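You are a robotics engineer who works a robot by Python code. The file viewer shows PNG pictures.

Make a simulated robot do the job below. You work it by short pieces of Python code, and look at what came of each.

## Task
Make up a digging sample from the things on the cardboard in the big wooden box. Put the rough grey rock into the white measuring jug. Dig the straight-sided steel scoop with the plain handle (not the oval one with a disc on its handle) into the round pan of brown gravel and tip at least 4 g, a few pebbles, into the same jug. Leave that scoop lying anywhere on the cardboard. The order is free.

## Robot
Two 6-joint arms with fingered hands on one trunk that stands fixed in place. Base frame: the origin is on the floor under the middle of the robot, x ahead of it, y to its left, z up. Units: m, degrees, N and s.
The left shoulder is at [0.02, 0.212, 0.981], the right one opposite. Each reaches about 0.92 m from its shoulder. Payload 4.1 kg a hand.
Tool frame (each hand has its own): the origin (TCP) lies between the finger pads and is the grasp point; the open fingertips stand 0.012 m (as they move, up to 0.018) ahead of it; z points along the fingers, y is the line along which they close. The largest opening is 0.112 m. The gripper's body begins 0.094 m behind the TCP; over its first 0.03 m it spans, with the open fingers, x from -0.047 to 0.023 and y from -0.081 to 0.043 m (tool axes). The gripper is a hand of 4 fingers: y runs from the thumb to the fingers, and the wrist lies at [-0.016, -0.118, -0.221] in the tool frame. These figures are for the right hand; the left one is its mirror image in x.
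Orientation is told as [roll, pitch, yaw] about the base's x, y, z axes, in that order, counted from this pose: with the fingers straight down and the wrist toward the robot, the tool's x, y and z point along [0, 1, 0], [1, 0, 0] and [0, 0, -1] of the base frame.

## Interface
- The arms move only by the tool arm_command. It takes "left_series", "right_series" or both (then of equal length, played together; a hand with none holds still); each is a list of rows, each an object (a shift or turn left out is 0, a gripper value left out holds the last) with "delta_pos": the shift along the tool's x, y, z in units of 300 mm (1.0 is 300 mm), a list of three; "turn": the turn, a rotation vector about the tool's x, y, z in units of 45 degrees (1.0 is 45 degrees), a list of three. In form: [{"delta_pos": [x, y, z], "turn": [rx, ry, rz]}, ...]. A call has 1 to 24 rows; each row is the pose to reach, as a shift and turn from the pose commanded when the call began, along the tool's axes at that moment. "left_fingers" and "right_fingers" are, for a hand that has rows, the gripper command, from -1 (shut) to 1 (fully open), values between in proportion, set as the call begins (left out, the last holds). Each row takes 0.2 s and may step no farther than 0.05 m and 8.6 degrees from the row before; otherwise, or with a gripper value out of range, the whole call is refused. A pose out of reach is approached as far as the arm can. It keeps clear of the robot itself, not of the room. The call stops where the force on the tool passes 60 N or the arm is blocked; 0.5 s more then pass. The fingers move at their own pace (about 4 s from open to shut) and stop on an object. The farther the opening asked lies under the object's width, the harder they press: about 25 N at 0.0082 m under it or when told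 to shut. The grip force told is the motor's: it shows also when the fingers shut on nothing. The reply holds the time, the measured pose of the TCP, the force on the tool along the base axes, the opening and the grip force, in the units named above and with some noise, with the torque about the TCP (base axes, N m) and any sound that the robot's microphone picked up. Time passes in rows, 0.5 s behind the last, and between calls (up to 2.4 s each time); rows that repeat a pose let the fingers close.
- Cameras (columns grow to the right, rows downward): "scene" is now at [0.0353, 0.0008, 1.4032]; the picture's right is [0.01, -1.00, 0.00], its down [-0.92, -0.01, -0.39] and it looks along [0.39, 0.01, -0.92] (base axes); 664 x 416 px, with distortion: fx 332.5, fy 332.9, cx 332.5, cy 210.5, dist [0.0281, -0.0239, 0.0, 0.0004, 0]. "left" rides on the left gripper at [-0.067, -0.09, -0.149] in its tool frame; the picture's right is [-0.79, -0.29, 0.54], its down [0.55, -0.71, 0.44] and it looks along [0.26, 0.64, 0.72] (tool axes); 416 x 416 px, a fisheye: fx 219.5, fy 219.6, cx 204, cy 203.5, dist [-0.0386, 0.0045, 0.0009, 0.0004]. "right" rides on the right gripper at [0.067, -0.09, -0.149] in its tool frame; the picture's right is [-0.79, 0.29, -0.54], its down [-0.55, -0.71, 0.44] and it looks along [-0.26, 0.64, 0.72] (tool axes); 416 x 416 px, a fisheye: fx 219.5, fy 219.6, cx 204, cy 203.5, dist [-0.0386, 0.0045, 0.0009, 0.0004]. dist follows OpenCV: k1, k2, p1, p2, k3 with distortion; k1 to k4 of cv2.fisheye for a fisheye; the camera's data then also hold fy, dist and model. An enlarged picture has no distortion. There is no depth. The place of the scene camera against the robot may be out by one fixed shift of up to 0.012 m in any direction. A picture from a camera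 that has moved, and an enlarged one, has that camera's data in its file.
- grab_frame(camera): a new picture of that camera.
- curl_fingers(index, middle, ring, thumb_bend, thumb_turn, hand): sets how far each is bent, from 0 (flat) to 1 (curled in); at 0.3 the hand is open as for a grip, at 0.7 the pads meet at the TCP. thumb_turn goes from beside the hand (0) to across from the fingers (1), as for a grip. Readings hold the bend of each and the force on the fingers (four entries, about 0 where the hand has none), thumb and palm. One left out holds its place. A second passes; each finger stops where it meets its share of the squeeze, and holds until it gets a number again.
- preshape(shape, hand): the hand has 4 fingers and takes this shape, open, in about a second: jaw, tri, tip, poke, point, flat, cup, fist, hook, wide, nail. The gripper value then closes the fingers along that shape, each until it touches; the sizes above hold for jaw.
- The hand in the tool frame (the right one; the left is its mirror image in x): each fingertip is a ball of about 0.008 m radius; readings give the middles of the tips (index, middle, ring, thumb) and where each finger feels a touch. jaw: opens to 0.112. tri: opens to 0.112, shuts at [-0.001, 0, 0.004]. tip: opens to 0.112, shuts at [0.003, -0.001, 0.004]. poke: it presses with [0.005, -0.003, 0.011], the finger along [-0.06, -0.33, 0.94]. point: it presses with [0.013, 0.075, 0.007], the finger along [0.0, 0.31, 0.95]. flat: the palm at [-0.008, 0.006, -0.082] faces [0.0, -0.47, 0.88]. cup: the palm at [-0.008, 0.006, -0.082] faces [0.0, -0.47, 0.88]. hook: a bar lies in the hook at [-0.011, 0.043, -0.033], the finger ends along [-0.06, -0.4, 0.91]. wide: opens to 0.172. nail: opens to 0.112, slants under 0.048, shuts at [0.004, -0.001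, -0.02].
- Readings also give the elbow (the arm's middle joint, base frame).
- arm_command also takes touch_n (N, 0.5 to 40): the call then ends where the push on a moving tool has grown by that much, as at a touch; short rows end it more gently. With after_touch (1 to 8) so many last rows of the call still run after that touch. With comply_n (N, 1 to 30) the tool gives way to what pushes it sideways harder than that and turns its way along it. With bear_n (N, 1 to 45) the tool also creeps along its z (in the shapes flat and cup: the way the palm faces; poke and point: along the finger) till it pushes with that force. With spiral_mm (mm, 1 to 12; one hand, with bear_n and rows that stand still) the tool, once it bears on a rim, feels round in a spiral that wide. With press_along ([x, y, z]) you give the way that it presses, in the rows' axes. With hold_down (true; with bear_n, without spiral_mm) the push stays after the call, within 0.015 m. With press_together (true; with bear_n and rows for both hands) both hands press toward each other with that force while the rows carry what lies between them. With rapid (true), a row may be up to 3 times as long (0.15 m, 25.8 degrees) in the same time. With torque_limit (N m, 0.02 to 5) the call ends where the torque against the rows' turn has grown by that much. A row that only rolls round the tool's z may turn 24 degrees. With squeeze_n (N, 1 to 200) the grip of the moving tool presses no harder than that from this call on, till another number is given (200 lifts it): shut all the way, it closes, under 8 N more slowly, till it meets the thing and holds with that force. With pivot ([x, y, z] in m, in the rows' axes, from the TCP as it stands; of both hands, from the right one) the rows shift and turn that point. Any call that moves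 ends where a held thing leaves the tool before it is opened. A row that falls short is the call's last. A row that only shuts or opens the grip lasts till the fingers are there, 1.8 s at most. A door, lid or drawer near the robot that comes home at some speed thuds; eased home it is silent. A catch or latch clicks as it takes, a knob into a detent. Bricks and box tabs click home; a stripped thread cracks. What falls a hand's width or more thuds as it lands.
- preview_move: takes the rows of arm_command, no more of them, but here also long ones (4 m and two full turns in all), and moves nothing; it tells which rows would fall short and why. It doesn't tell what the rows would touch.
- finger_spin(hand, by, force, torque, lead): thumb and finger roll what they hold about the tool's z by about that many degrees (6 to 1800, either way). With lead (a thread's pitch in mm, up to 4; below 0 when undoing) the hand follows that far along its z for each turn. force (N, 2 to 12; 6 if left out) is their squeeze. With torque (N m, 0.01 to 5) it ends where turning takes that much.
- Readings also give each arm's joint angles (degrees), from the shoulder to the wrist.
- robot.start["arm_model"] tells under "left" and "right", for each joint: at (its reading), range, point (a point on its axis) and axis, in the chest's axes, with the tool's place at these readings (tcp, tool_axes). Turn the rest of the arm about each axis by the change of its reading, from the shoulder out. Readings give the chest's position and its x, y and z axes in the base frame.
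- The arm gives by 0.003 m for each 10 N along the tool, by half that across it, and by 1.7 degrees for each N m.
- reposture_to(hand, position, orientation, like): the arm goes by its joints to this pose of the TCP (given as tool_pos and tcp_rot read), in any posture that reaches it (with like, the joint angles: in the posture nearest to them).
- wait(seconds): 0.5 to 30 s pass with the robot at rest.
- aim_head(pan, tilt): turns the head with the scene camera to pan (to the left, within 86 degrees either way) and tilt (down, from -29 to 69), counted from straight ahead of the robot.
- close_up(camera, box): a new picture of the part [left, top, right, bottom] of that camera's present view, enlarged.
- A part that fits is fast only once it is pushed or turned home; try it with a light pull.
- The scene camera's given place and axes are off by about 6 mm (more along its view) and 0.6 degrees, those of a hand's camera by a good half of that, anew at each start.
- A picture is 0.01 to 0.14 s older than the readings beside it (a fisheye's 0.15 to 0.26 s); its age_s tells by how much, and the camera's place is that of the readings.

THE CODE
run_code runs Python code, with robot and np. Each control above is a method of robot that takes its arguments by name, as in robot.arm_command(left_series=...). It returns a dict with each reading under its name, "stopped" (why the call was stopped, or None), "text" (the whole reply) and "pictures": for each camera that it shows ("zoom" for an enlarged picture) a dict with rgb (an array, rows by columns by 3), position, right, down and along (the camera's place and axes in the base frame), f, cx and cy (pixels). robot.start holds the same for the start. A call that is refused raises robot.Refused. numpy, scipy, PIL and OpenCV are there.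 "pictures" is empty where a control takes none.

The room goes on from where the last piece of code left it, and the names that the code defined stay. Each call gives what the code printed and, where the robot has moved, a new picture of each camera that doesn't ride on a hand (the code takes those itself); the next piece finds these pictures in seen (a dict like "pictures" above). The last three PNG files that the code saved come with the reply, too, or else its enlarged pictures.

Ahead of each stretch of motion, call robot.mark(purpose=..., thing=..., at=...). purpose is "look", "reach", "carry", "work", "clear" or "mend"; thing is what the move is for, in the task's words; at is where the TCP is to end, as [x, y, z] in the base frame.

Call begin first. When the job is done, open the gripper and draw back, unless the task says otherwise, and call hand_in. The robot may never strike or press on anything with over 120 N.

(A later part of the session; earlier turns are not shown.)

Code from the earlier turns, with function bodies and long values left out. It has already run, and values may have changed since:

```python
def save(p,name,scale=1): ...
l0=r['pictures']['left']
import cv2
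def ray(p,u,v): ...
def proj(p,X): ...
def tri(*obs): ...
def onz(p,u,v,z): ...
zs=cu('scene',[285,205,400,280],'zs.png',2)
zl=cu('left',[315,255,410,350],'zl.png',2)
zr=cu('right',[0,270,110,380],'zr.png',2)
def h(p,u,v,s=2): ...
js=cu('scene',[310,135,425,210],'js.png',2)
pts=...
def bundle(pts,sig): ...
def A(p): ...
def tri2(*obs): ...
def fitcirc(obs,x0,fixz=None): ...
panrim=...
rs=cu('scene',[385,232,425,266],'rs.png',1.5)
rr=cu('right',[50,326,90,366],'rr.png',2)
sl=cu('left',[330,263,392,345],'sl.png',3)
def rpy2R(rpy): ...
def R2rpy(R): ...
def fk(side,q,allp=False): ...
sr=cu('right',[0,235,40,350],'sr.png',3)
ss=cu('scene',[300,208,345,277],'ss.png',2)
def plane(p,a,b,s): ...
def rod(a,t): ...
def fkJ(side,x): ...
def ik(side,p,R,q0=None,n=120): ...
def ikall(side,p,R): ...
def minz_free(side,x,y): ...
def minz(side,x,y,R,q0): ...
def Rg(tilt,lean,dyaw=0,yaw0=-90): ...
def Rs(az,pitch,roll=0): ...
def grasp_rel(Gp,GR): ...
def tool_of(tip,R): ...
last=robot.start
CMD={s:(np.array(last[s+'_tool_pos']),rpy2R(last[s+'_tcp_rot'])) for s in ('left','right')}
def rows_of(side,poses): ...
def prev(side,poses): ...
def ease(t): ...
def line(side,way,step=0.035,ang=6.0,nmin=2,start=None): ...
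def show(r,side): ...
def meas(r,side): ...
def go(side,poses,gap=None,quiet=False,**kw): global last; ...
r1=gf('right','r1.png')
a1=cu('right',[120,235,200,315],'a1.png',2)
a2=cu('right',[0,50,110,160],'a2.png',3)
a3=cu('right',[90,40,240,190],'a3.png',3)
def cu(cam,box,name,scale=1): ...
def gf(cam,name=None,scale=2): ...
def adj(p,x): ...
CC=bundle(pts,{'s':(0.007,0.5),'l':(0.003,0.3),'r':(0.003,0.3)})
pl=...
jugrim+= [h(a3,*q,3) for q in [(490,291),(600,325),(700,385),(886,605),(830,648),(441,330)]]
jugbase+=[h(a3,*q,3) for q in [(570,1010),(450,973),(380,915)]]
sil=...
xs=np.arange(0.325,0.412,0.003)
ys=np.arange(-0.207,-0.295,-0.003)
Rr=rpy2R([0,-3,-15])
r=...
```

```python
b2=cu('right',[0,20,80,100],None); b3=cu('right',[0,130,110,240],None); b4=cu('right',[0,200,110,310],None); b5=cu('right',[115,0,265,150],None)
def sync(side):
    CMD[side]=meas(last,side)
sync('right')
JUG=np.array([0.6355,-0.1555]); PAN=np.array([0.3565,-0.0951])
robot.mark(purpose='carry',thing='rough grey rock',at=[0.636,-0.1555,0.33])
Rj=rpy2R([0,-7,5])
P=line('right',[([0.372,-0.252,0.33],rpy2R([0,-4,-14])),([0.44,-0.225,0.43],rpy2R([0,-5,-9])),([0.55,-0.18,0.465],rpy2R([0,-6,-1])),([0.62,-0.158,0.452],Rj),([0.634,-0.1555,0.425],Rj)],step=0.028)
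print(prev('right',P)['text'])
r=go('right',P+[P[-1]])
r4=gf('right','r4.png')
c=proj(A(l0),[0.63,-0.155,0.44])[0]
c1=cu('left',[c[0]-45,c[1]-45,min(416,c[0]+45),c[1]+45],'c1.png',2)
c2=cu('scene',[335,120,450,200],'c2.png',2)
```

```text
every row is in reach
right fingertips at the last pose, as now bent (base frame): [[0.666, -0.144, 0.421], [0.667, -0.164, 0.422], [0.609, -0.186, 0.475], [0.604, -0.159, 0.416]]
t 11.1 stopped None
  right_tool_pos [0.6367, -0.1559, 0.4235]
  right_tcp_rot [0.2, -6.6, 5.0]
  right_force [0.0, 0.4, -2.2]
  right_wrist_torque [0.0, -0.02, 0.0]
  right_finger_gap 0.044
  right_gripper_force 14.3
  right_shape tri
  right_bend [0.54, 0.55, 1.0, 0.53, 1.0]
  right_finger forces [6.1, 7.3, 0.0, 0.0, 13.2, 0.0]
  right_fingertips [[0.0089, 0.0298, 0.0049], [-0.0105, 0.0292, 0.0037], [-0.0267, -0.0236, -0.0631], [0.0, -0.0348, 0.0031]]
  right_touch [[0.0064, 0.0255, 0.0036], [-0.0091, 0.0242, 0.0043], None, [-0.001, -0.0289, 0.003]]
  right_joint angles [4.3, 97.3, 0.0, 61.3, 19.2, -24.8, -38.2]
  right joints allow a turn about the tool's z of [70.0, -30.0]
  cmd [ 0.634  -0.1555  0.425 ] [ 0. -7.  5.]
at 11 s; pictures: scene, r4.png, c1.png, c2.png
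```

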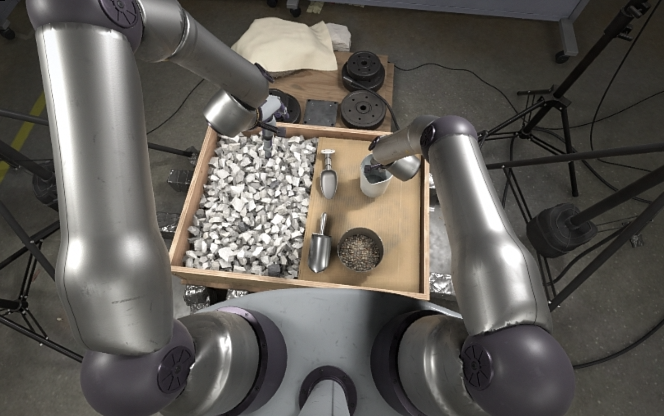

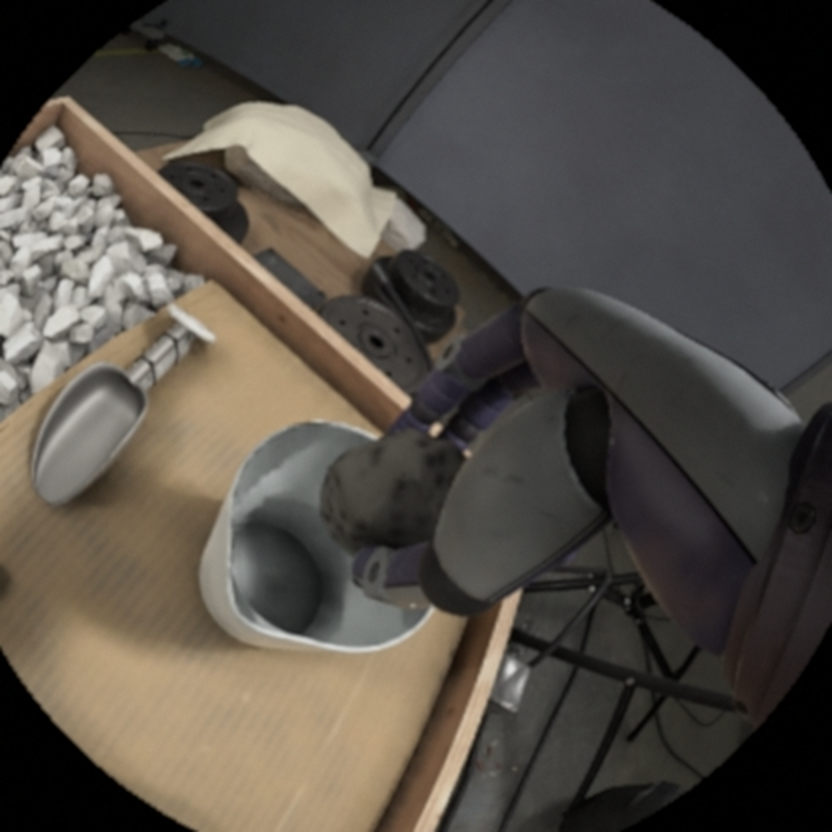

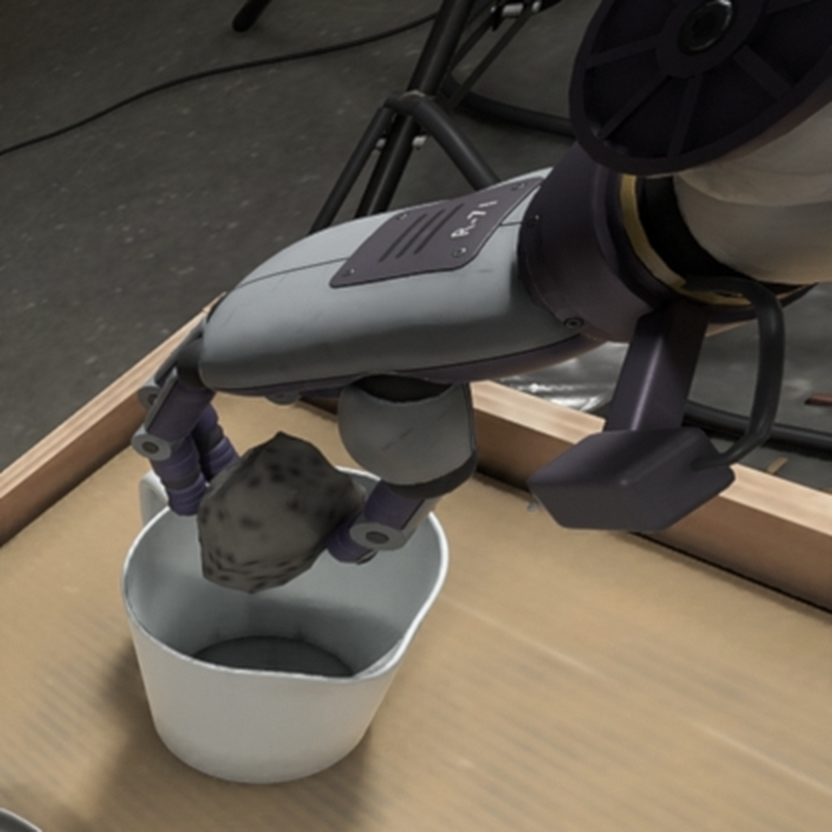

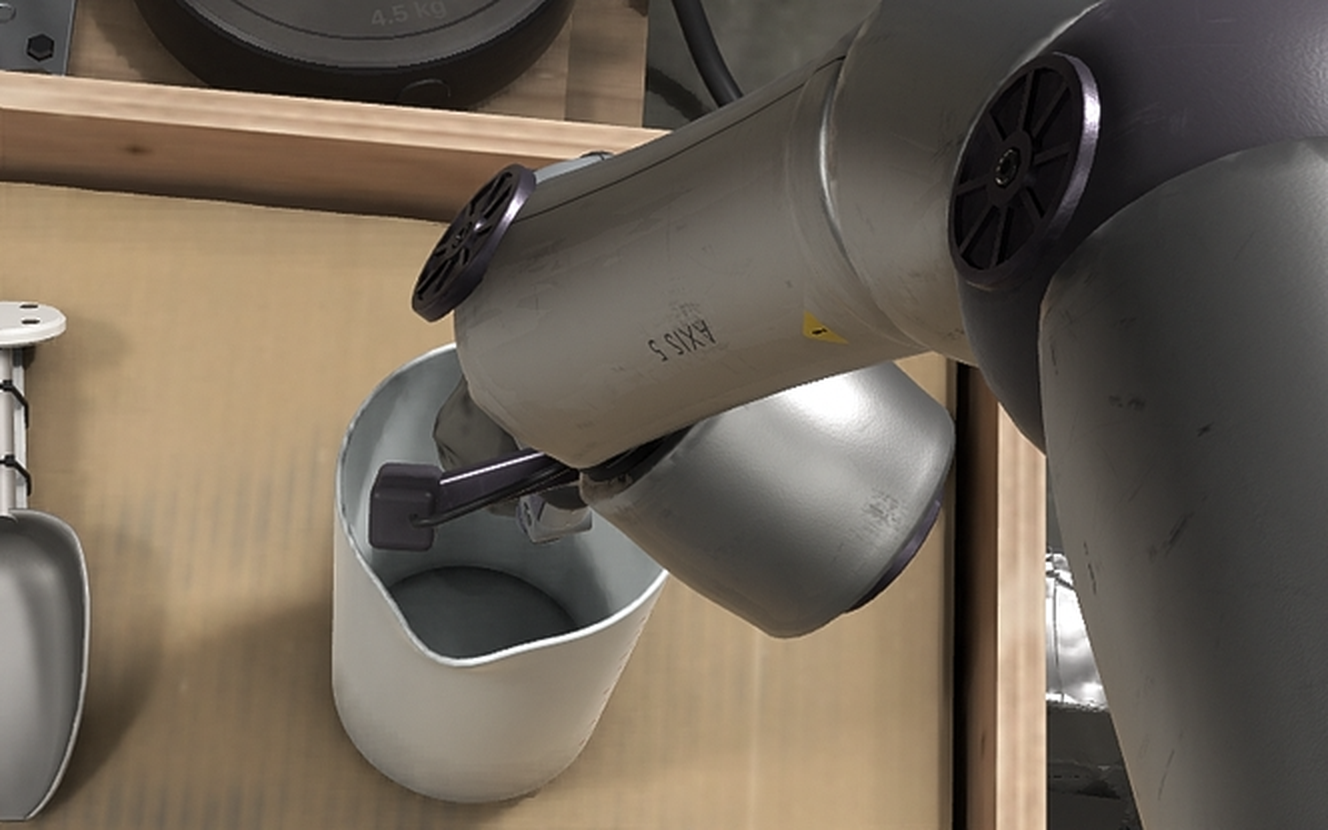

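```python
pT,RT=meas(last,'right')
def ontool(p,u,v,x,pT,RT,ax=0):
    o,d=ray(A(p),u,v); o=RT.T@(o-pT); d=RT.T@d; return (o+d*(x-o[ax])/d[ax]).round(4)
for n,q,x in [('idx pip ctr',(151,447),0.021),('idx pip outer',(132,441),0.019),('mid pip outer',(139,393),-0.002),('idx tip',(185,502),0.009),('thumb ip ctr',(376,537),0.011),('thumb ip outer',(404,538),0.01),('thumb mid outer',(438,500),0.0),('thenar outer',(476,465),0),('thenar top',(472,385),0),('thenar low',(455,490),0),('thumb tip',(345,547),0)]:
    T=ontool(*h(c1,*q),x,pT,RT); print(n,T,(RT@T).round(4))
for n,q,x in [('thumb ip ctr',(376,573),0.011),('thumb ip out',(385,600),0.01),('thumb mid',(425,606),0.005),('thenar outer',(465,614),0.005),('thenar outer2',(540,570),0.005),('thenar3',(605,518),0.005)]:
    T=ontool(*h(r4,*q),x,pT,RT); print(n,T,(RT@T).round(4))
print('jug rim',fitcirc(jugrim+[h(r4,*q) for q in [(315,421),(262,444),(360,651),(410,636),(360,431)]],[0.62,-0.15,0.38,0.06]))
for yaw in (-10,0,10):
  for pt in (0,-4,-8,-12):
    print(yaw,pt,[ik('right',np.array([0.636,-0.1555,z]),rpy2R([0,pt,yaw]),last['right_joint angles'])[1] for z in (0.35,0.34,0.335,0.33,0.325)])
```

```text
idx pip ctr [ 0.021   0.0446 -0.0429] [0.0374 0.0242 0.0478]
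idx pip outer [ 0.019   0.0546 -0.0393] [0.0479 0.0231 0.0454]
mid pip outer [-0.002   0.0671 -0.042 ] [0.0618 0.0033 0.0494]
idx tip [0.009  0.0332 0.0046] [ 0.0326  0.0119 -0.0007]
thumb ip ctr [ 0.011  -0.0414 -0.0231] [-0.0446  0.0071  0.0182]
thumb ip outer [ 0.01   -0.0494 -0.027 ] [-0.0528  0.0053  0.0212]
thumb mid outer [ 0.     -0.0507 -0.0399] [-0.0547 -0.0049  0.0338]
thenar outer [ 0.     -0.0554 -0.0631] [-0.062  -0.0056  0.0563]
thenar top [ 0.     -0.0436 -0.0975] [-0.0543 -0.0051  0.0918]
thenar low [ 0.     -0.0537 -0.0478] [-0.0586 -0.0053  0.0413]
thumb tip [ 0.     -0.0299  0.007 ] [-0.0288 -0.0025 -0.0104]
thumb ip ctr [ 0.011  -0.0415 -0.0216] [-0.0445  0.0071  0.0167]
thumb ip out [ 0.01   -0.0518 -0.0321] [-0.0558  0.005   0.026 ]
thumb mid [ 0.005  -0.0529 -0.0465] [-0.0581 -0.0002  0.0401]
thenar outer [ 0.005  -0.0569 -0.065 ] [-0.0642 -0.0008  0.058 ]
thenar outer2 [ 0.005  -0.0492 -0.087 ] [-0.0591 -0.0005  0.0808]
thenar3 [ 0.005  -0.0417 -0.1032] [-0.0535 -0.      0.0977]
jug rim (array([ 0.6359, -0.1549,  0.3819,  0.0595]), np.float64(0.0033))
-10 0 [0.0, 0.0016, 0.0051, 0.0086, 0.0122]
-10 -4 [0.0, 0.0, 0.0028, 0.0065, 0.0103]
-10 -8 [0.0, 0.0, 0.0026, 0.0064, 0.0104]
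-10 -12 [0.0, 0.0002, 0.0041, 0.0081, 0.012]
0 0 [0.0, 0.0, 0.0032, 0.0067, 0.0103]
0 -4 [0.0, 0.0, 0.0001, 0.0039, 0.0077]
0 -8 [0.0, 0.0, 0.0, 0.0025, 0.0064]
0 -12 [0.0, 0.0, 0.0, 0.0026, 0.0066]
10 0 [0.0119, 0.014, 0.015, 0.0156, 0.0167]
10 -4 [0.0003, 0.0028, 0.0041, 0.0055, 0.0077]
10 -8 [0.0, 0.0, 0.0, 0.0, 0.0036]
10 -12 [0.0, 0.0, 0.0, 0.0, 0.0031]
at 11 s; pictures: none, as the robot has not moved
```

```python
sync('right')
robot.mark(purpose='carry',thing='rough grey rock',at=[0.633,-0.154,0.342])
Rj=rpy2R([0,-5,-8])
P=line('right',[([0.6345,-0.1545,0.38],rpy2R([0,-6,-3])),([0.634,-0.154,0.362],Rj)],step=0.014)
r=go('right',P,quiet=True)
r=go('right',line('right',[([0.6335,-0.154,0.342],Rj)],step=0.005),touch_n=1.5)
r5=gf('right','r5.png')
c=proj(A(l0),[0.63,-0.155,0.39])[0]
c1=cu('left',[c[0]-35,c[1]-35,min(416,c[0]+35),c[1]+35],'c1.png',2)
```

```text
t 14.2 stopped stopped in row 5 (right hand): the force on the tool changed by as much as was asked; the commanded pose now lies on the row's line, as far along as the tool got
  right_tool_pos [0.6326, -0.1539, 0.3426]
  right_tcp_rot [-0.1, -5.2, -8.1]
  right_force [-0.3, 0.2, -2.2]
  right_wrist_torque [0.02, -0.01, 0.0]
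  right_finger_gap 0.0441
  right_gripper_force 13.6
  right_shape tri
  right_bend [0.54, 0.55, 1.0, 0.53, 1.0]
  right_finger forces [6.0, 7.9, 0.0, 0.0, 13.4, 0.0]
  right_fingertips [[0.0096, 0.0296, 0.0048], [-0.0105, 0.0292, 0.0037], [-0.0267, -0.0236, -0.0631], [0.0, -0.0348, 0.0031]]
  right_touch [[0.0062, 0.0249, 0.0038], [-0.0093, 0.0234, 0.004], None, [-0.0014, -0.029, 0.0038]]
  right_joint angles [7.2, 115.0, 0.0, 26.5, 62.7, -17.1, -75.0]
  right joints allow a turn about the tool's z of [10.0, -40.0]
  stopped in row 5 (right hand) the force on the tool changed by as much as was asked; the commanded pose now lies on the row's line, as far along as the tool got
  cmd [ 0.6326 -0.1539  0.3426] [-0.1 -5.2 -8.1]
at 15 s; pictures: scene, r5.png, c1.png
```

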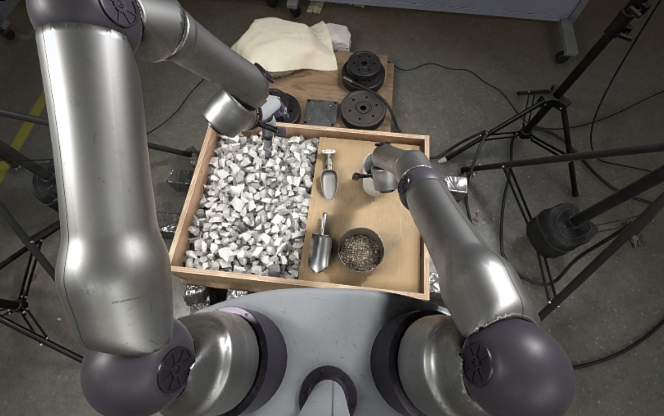

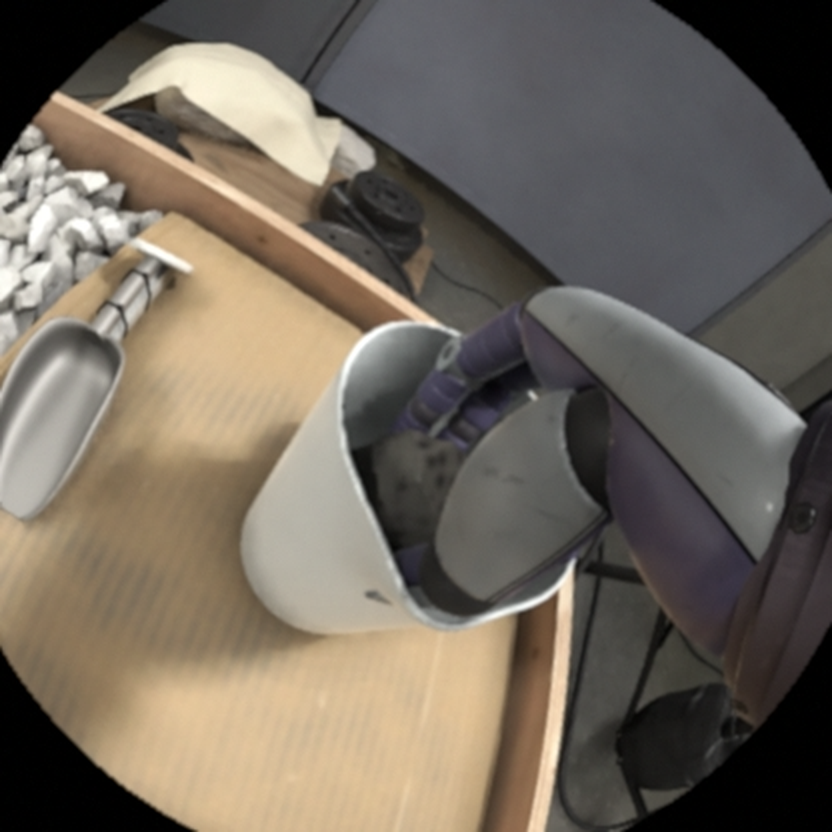

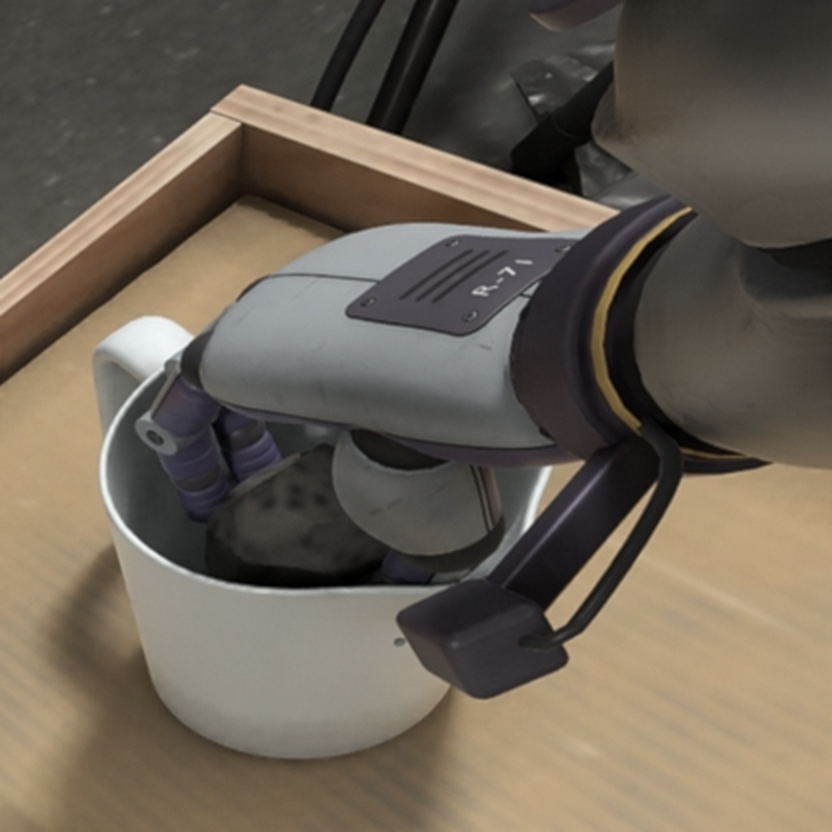

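```python
robot.mark(purpose='clear',thing='rough grey rock',at=[0.634,-0.154,0.344])
p=(np.array([0.6338,-0.1541,0.3435]),CMD['right'][1])
r=go('right',[p,p,p],gap=0.055)
r5=gf('right','r5.png')
c1=cu('left',[c[0]-35,c[1]-35,min(416,c[0]+35),c[1]+35],'c1.png',2)
```

```text
t 15.9 stopped None
  right_tool_pos [0.6353, -0.1554, 0.3466]
  right_tcp_rot [-0.2, -5.2, -8.2]
  right_force [-1.8, 0.0, 0.7]
  right_mean force [-1.0, -0.17, 0.26]
  right_wrist_torque [-0.01, -0.11, -0.01]
  right_finger_gap 0.0547
  right_gripper_force 0.0
  right_shape tri
  right_bend [0.5, 0.51, 1.0, 0.49, 1.0]
  right_finger forces [0.1, 3.7, 0.0, 0.0, 3.3, 0.1]
  right_fingertips [[0.0096, 0.0349, 0.0052], [-0.0111, 0.0336, 0.0045], [-0.0273, -0.0242, -0.0623], [-0.0004, -0.039, 0.004]]
  right_touch [None, [-0.0101, 0.0658, -0.0311], None, [0.004, -0.0545, -0.0291]]
  right_joint angles [7.4, 115.1, 0.0, 25.4, 64.9, -16.6, -77.5]
  right joints allow a turn about the tool's z of [10.0, -30.0]
  cmd [ 0.6338 -0.1541  0.3435] [-0.1 -5.2 -8.1]
at 16 s; pictures: scene, r5.png, c1.png
```

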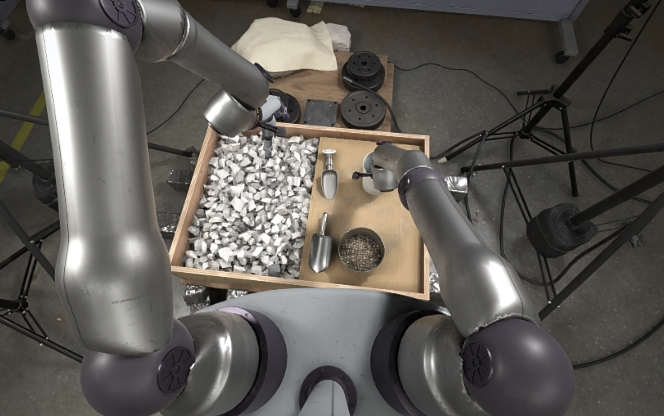

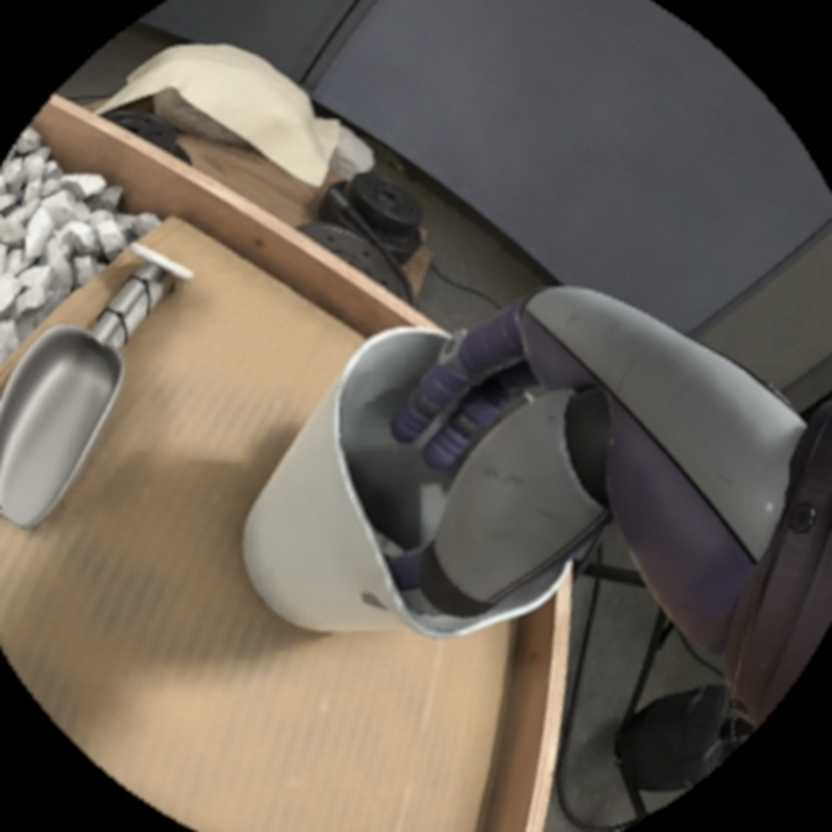

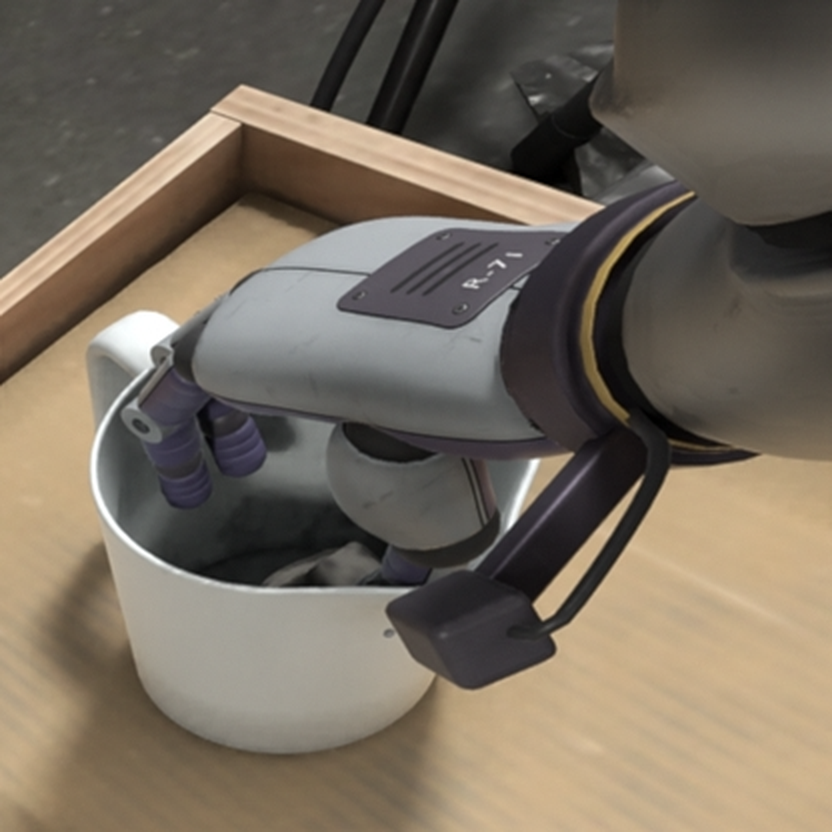

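```python
sync('right')
robot.mark(purpose='clear',thing='white measuring jug',at=[0.50,-0.42,0.52])
p0,Rj=CMD['right']
P=[(p0,Rj),(p0,Rj),(p0+[-0.0005,0,0.002],Rj)]+[(p0+[-0.001,0,dz],Rj) for dz in (0.008,0.02,0.038,0.06)]
P+=line('right',[([0.61,-0.21,0.47],rpy2R([0,-5,8])),([0.50,-0.42,0.52],rpy2R([0,0,55]))],start=P[-1],step=0.03,ang=5.5)
print(len(P),prev('right',P)['text'])
r=go('right',P,gap=0.038)
r6=gf('right','r6.png')
c2=cu('scene',[290,135,440,290],'c2.png',2)
```

```text
19 every row is in reach
right fingertips at the last pose, as now bent (base frame): [[0.513, -0.386, 0.513], [0.529, -0.398, 0.514], [0.509, -0.455, 0.58], [0.478, -0.451, 0.515]]
t 21.3 stopped None
  right_tool_pos [0.5, -0.4184, 0.5186]
  right_tcp_rot [0.2, -0.2, 55.0]
  right_force [0.4, 0.4, 0.5]
  right_wrist_torque [0.0, -0.01, 0.03]
  right_finger_gap 0.0371
  right_gripper_force 0.1
  right_shape tri
  right_bend [0.56, 0.56, 0.94, 0.57, 1.0]
  right_finger forces [0.1, 0.0, 0.1, 0.0, 0.0, 0.0]
  right_fingertips [[0.0076, 0.0267, 0.0044], [-0.0118, 0.027, 0.0043], [-0.027, -0.0213, -0.0454], [-0.0008, -0.0272, 0.0027]]
  right_joint angles [45.8, 70.5, 0.0, 81.6, -131.8, -30.8, 32.9]
  right joints allow a turn about the tool's z of [0.0, -30.0]
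  cmd [ 0.5  -0.42  0.52] [ 0.  0. 55.]
at 22 s; pictures: scene, r6.png, c2.png
```

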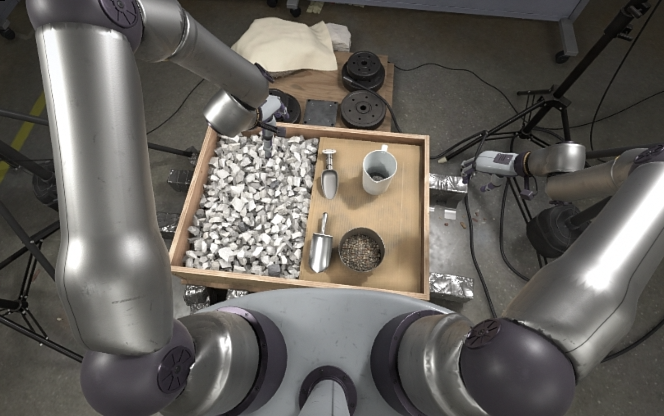

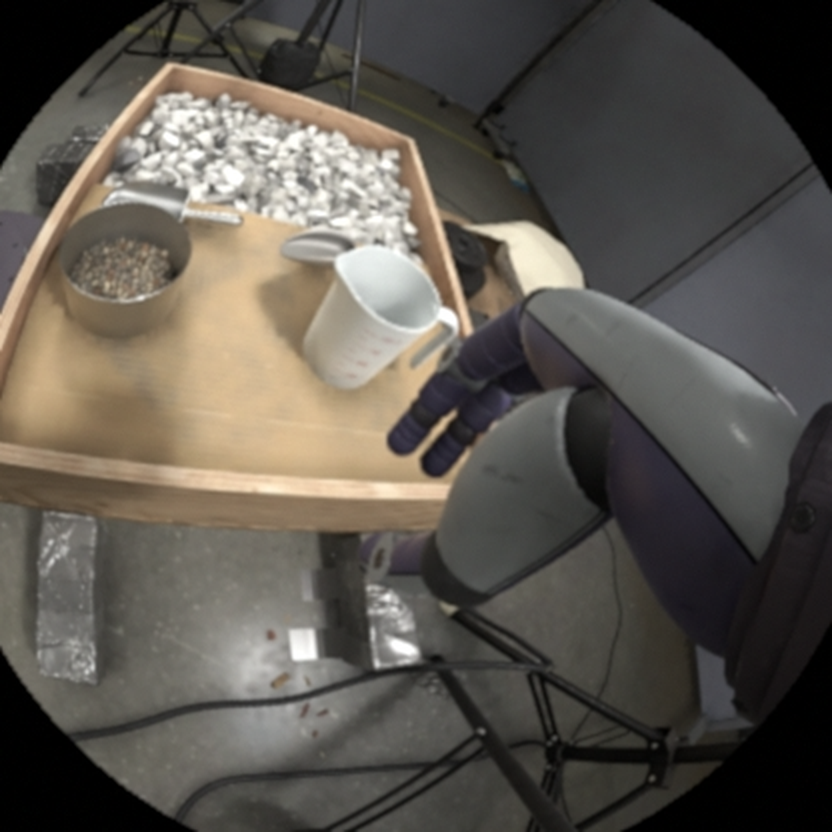

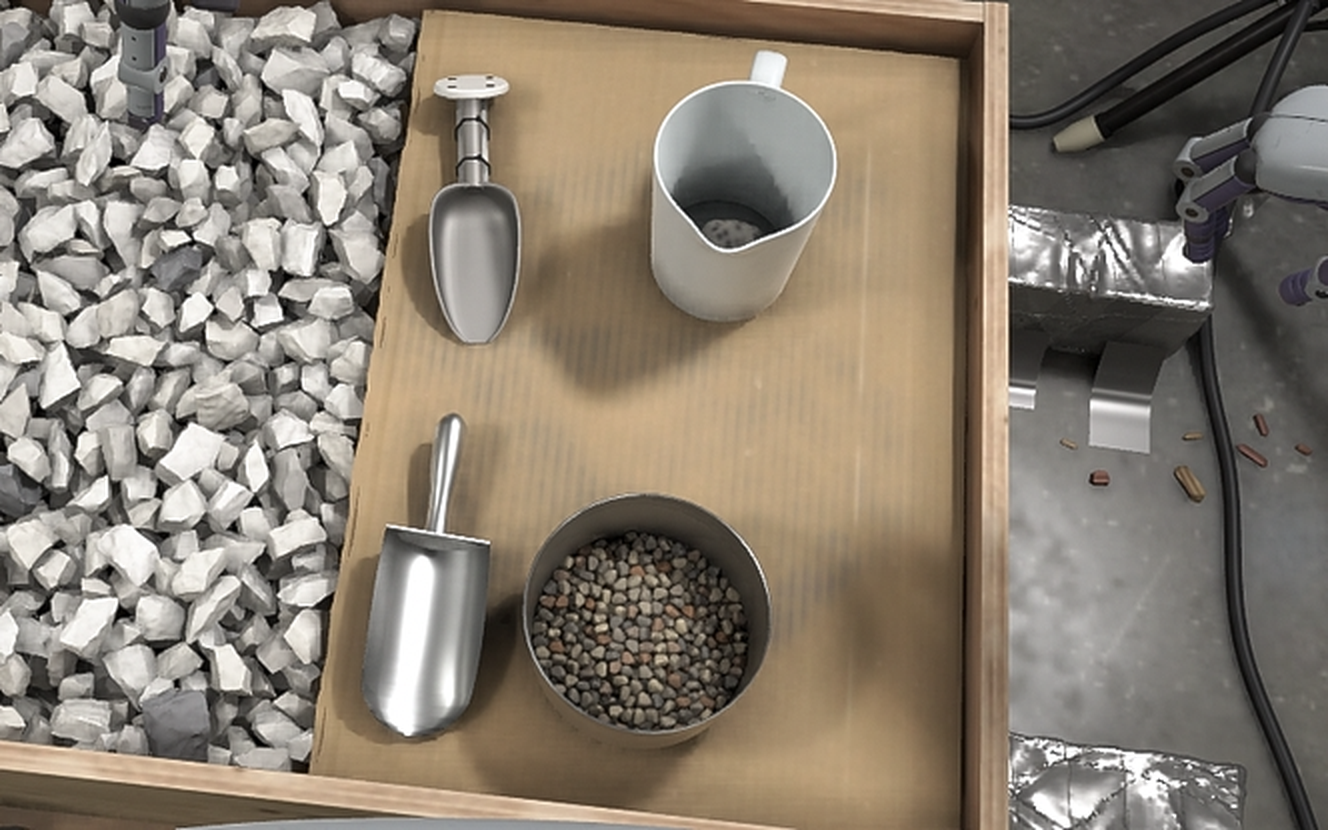

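```python
d1=cu('right',[48,68,128,148],'d1.png',3)
d2=cu('right',[20,85,110,175],'d2.png',3)
save(b2,'b2.png',3)
print(d1['position'],b2['position'],c2['position'],c2['along'],c2['right'])
```

```text
[ 0.394  -0.4561  0.6673] [ 0.2902 -0.163   0.4199] [0.0353 0.0008 1.4032] [ 0.3919  0.0051 -0.92  ] [ 0.013  -0.9999  0.    ]
at 25 s; pictures: d1.png, d2.png, b2.png
```

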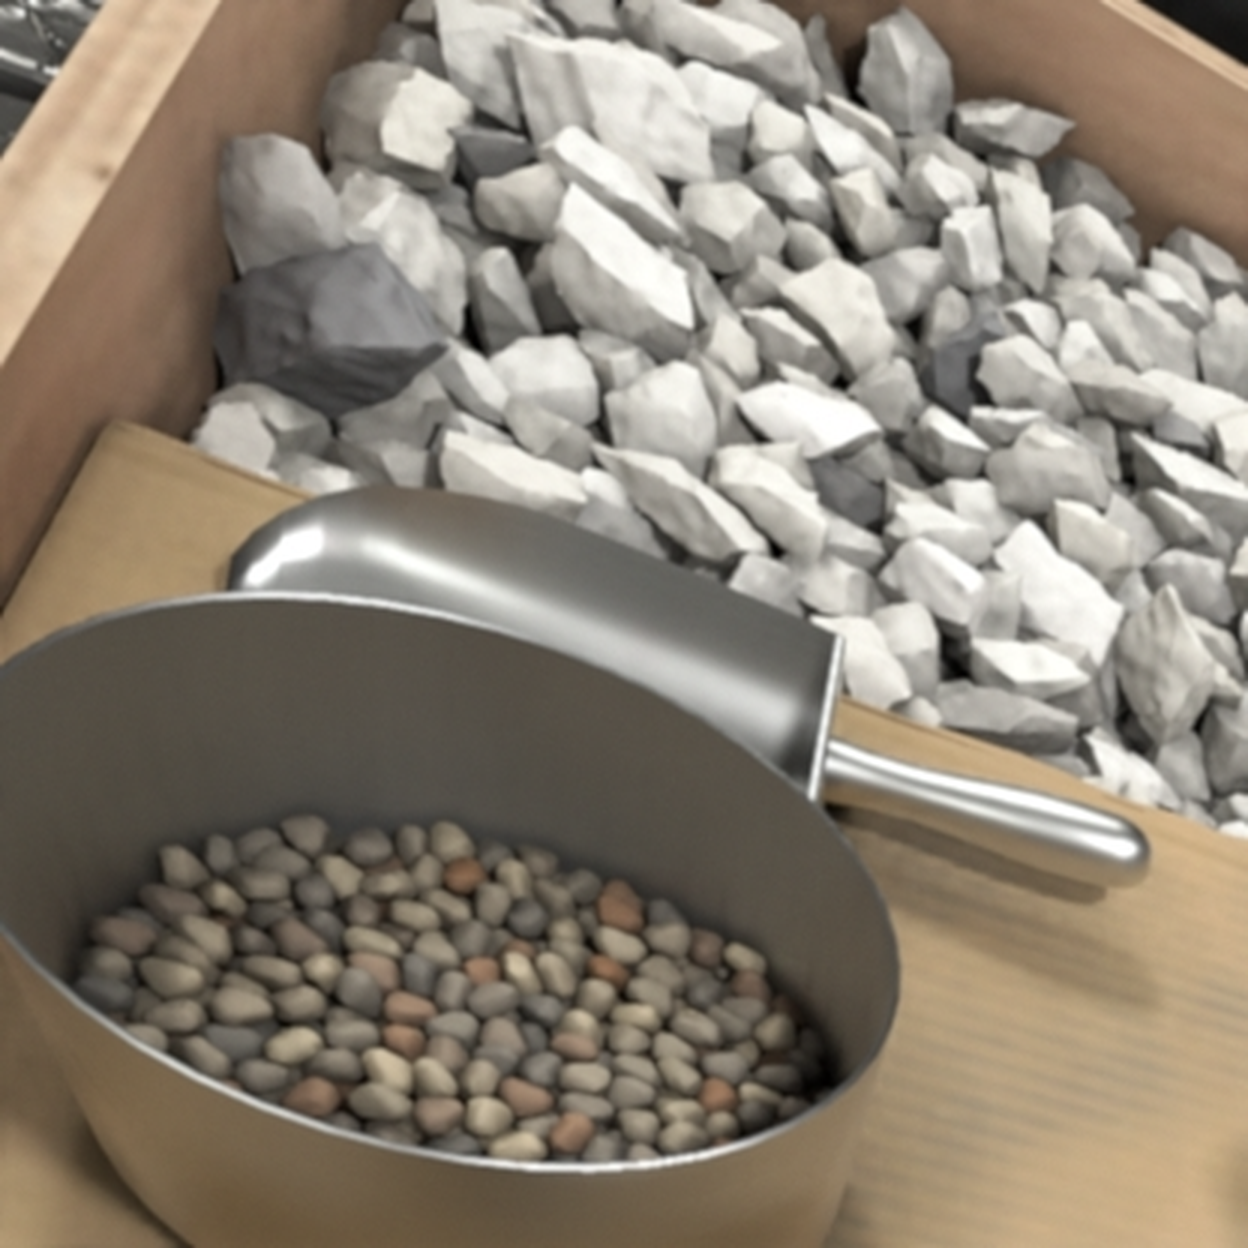

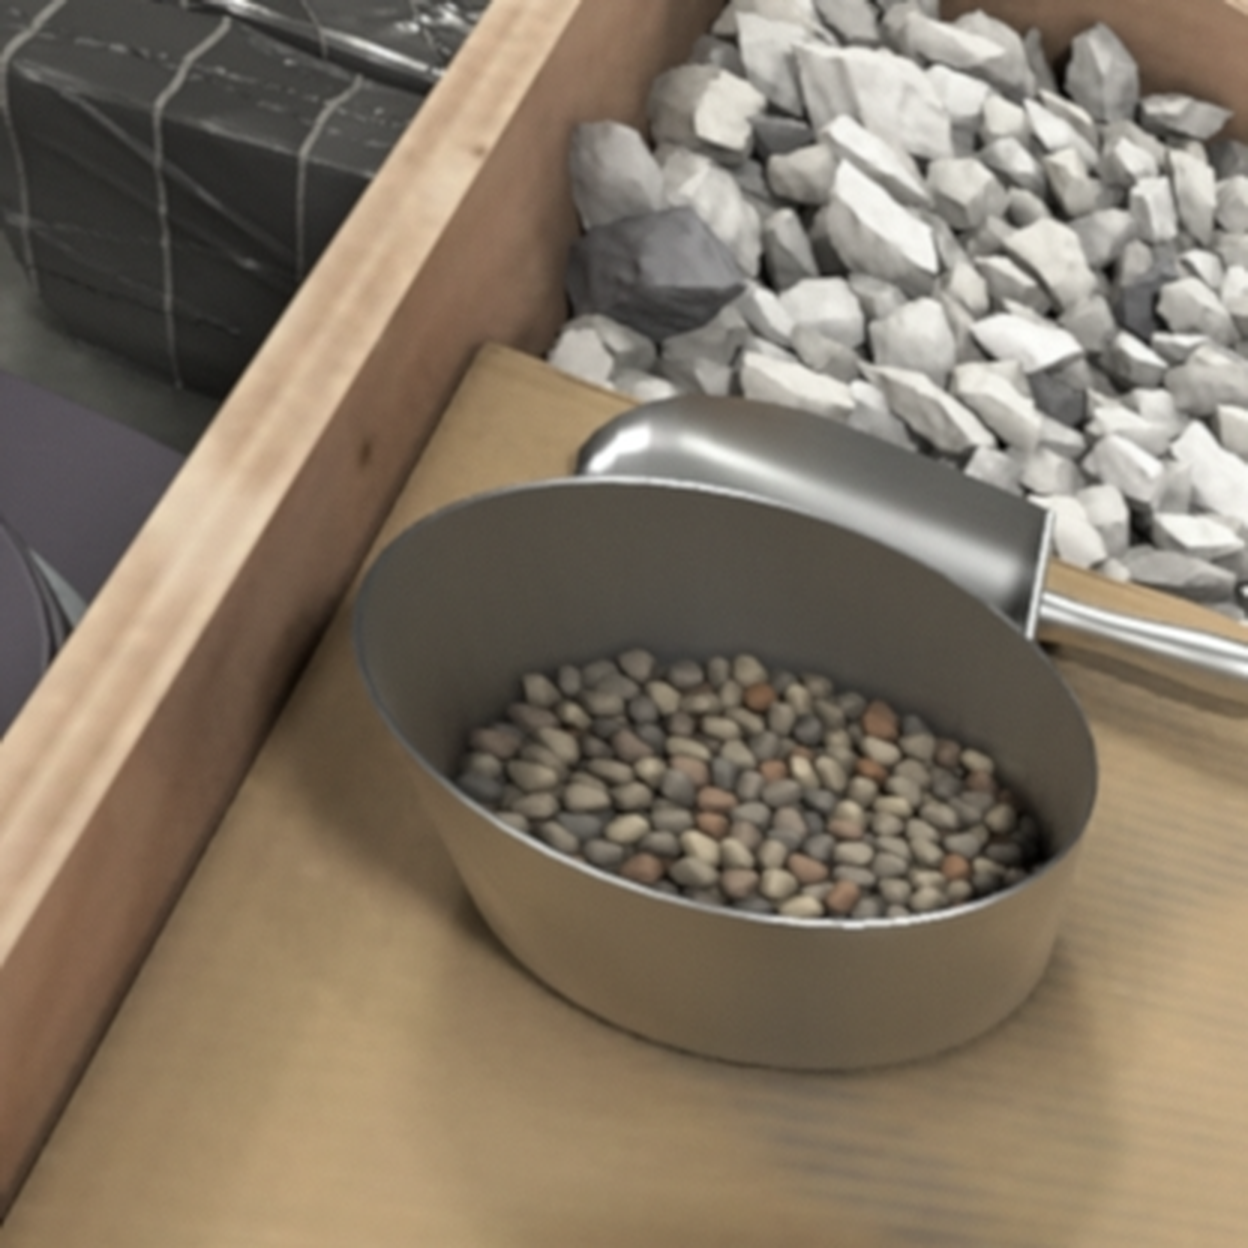

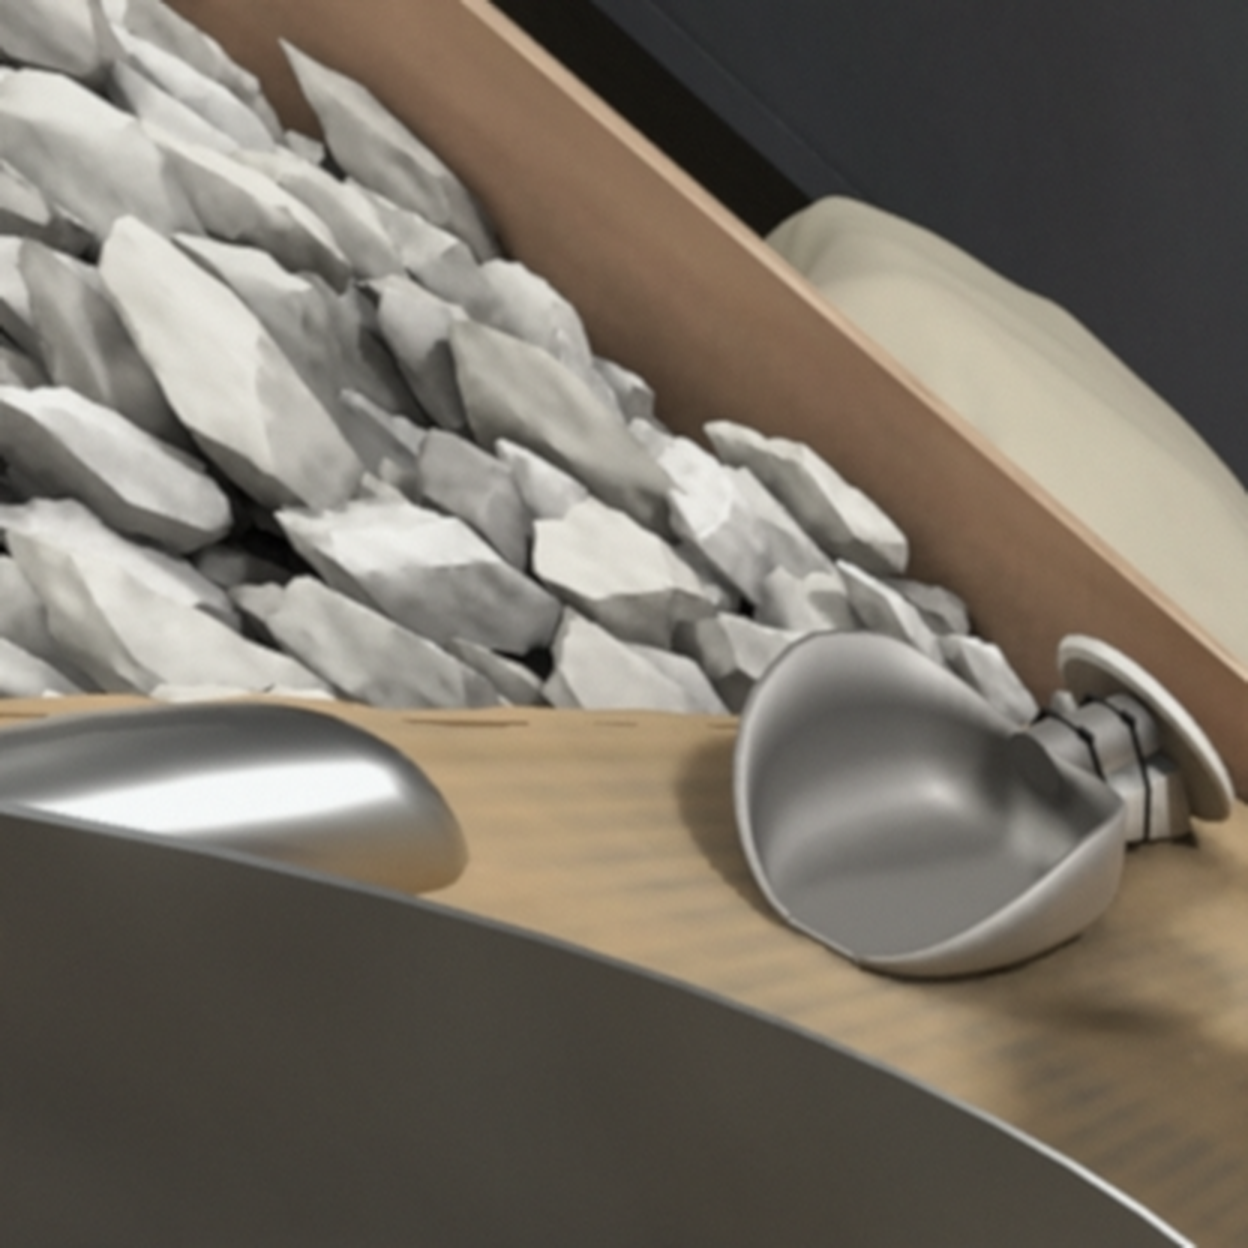

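```python
pts['sbL'].append(h(d1,843,637,3)); pts['peb5'].append(h(d1,464,875,3)); pts['peb1'].append(h(d1,482,970,3)); pts['peb2'].append(h(d1,717,1094,3))
pts['peb6']=[h(zs,748,472),h(sl,885,296,3),h(d1,607,968,3)]
pts['peb7']=[h(zs,825,585),h(sl,1182,377,3),h(d1,408,1006,3)]
pts['cbNL']=[h(zl,452,436),h(d1,113,421,3)]
pts['ot1'].append(h(b2,785,914,3)); pts['ot2'].append(h(b2,860,962,3)); pts['zip1'].append(h(b2,1126,714,3)); pts['zip2'].append(h(b2,1085,735,3))
CC=bundle(pts,{'s':(0.007,0.5),'l':(0.003,0.3),'r':(0.003,0.3)})
for c in CC: print(c,CC[c][:3].round(4),np.degrees(CC[c][3:]).round(2))
for n in pts:
    if not n.startswith(('rk','h')): print(n,tri2(*pts[n]))
pl=[plane(ss,(688,85),(652,315),2),plane(sl,(120,120),(350,368),3),plane(sr,(238,80),(0,262),3),plane(a2,(490,1048),(250,1166),3),plane(d1,(835,770),(1110,848),3)]
for x in (0.42,0.44,0.46,0.48,0.5):
    N=np.array([n[1:] for n,c in pl]); b=np.array([c-n[0]*x for n,c in pl]); s=np.linalg.lstsq(N,b,rcond=None)[0]; print(x,s.round(4),(N@s-b).round(4))
print('pan rim',fitcirc(panrim+[h(a2,600,1199,3),h(a3,130,1125,3),h(r1,198,460),h(r1,65,613)]+[h(d2,*q,3) for q in [(620,480),(356,630),(1097,770),(840,924),(600,876)]]+[h(b2,600,957,3),h(b2,1000,1122,3)],[0.36,-0.1,0.3,0.08]))
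print('pan base',fitcirc([h(zs,*q) for q in [(865,772),(760,750),(970,745)]]+[h(sl,647,190,3),h(sl,665,110,3),h(zr,440,220)]+[h(d2,*q,3) for q in [(830,1068),(600,1016),(510,950),(1010,1015)]],[0.36,-0.1,0.24,0.08]))
# left side wall's top edge: intersect side-view rays with the vertical sheet seen from the scene camera
Ledge=[(541,302),(522,400),(505,500),(490,600),(485,660),(495,710),(525,748),(560,768),(595,775)]
Ld=np.concatenate([np.linspace(a,b,20) for a,b in zip(Ledge,Ledge[1:])])
for q in [(700,576),(560,521),(450,493),(370,487),(310,500),(260,530),(235,560)]:
    o=[tri2(h(d1,*q,3),h(ss,*e)) for e in Ld]; print(q,min(o,key=lambda t:t[1][0]))
```

```text
s [0.0057 0.0044 0.0051] [ 0.05 -0.13  0.09]
l [-0.0015 -0.0006 -0.0018] [-0.05 -0.13  0.21]
r [-0.0004 -0.001   0.0037] [-0.18  0.    0.24]
cbFL (array([0.8628, 0.0654, 0.2351]), [0.0004, 0.0002, 0.0007])
cbFR (array([ 0.8215, -0.3527,  0.2378]), [0.0016, 0.0008, 0.0015, 0.0007])
boxFRin (array([ 0.8299, -0.363 ,  0.2725]), [0.0004, 0.0008, 0.001, 0.0006])
boxNRin (array([ 0.2182, -0.303 ,  0.2704]), [0.0005, 0.0012, 0.0016])
boxNRout (array([ 0.1981, -0.3185,  0.2718]), [0.0002, 0.0012, 0.0012])
ot1 (array([0.5743, 0.0252, 0.2408]), [0.0005, 0.0002, 0.0006, 0.0004])
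ot2 (array([0.5765, 0.0099, 0.2381]), [0.001, 0.0005, 0.0025, 0.0018])
zip1 (array([0.7407, 0.0201, 0.2736]), [0.0002, 0.0008, 0.0011, 0.0015, 0.0019])
zip2 (array([0.7086, 0.0186, 0.2718]), [0.0003, 0.0001, 0.0014, 0.0011])
jm1 (array([ 0.6901, -0.1671,  0.3735]), [0.0007, 0.0006, 0.001, 0.0022])
jm2 (array([ 0.6837, -0.1831,  0.373 ]), [0.0001, 0.0001, 0.0002, 0.0002])
sbL (array([0.4238, 0.0753, 0.2775]), [0.0006, 0.0001, 0.0004])
sbR (array([0.4173, 0.0064, 0.2628]), [0.0002, 0.0004, 0.0005])
peb1 (array([ 0.3514, -0.0684,  0.2621]), [0.0004, 0.0002, 0.0004, 0.0002])
peb2 (array([ 0.399 , -0.0912,  0.261 ]), [0.0002, 0.0003, 0.0003, 0.0004])
peb3 (array([ 0.4025, -0.1089,  0.2609]), [0.0001, 0.0003, 0.0003])
peb4 (array([ 0.3724, -0.1254,  0.2593]), [0.0006, 0.0005, 0.0001])
peb5 (array([ 0.3462, -0.0383,  0.2616]), [0.0004, 0.0003, 0.0003, 0.0002])
peb6 (array([ 0.3756, -0.0596,  0.2632]), [0.0001, 0.0002, 0.0002])
peb7 (array([ 0.3393, -0.0839,  0.2617]), [0.0002, 0.0002, 0.0001])
cbNL (array([0.2614, 0.1233, 0.2337]), [0.0003, 0.0003])
0.42 [0.0442 0.2551] [ 0.0002 -0.0002 -0.0011  0.0023  0.0012]
0.44 [0.0417 0.2574] [ 0.0003 -0.0005 -0.0008  0.0022  0.0014]
0.46 [0.0392 0.2596] [ 0.0005 -0.0007 -0.0005  0.0021  0.0016]
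0.48 [0.0367 0.2619] [ 0.0006 -0.001  -0.0002  0.002   0.0017]
0.5 [0.0342 0.2641] [ 0.0008 -0.0012  0.0001  0.0019  0.0019]
pan rim (array([ 0.3556, -0.0934,  0.3167,  0.0773]), np.float64(0.003))
pan base (array([ 0.3563, -0.0941,  0.2453,  0.0728]), np.float64(0.0003))
(700, 576) (array([0.3895, 0.0799, 0.2783]), [0.0001, 0.0001])
(560, 521) (array([0.358 , 0.0839, 0.2775]), [0.0002, 0.0002])
(450, 493) (array([0.3345, 0.0869, 0.2724]), [0.0003, 0.0003])
(370, 487) (array([0.3182, 0.0881, 0.2657]), [0.0001, 0.0001])
(310, 500) (array([0.3061, 0.0853, 0.2582]), [0.0002, 0.0002])
(260, 530) (array([0.2963, 0.0767, 0.2511]), [0.0001, 0.0001])
(235, 560) (array([0.2921, 0.0677, 0.2469]), [0.0, 0.0])
at 25 s; pictures: none, as the robot has not moved
```

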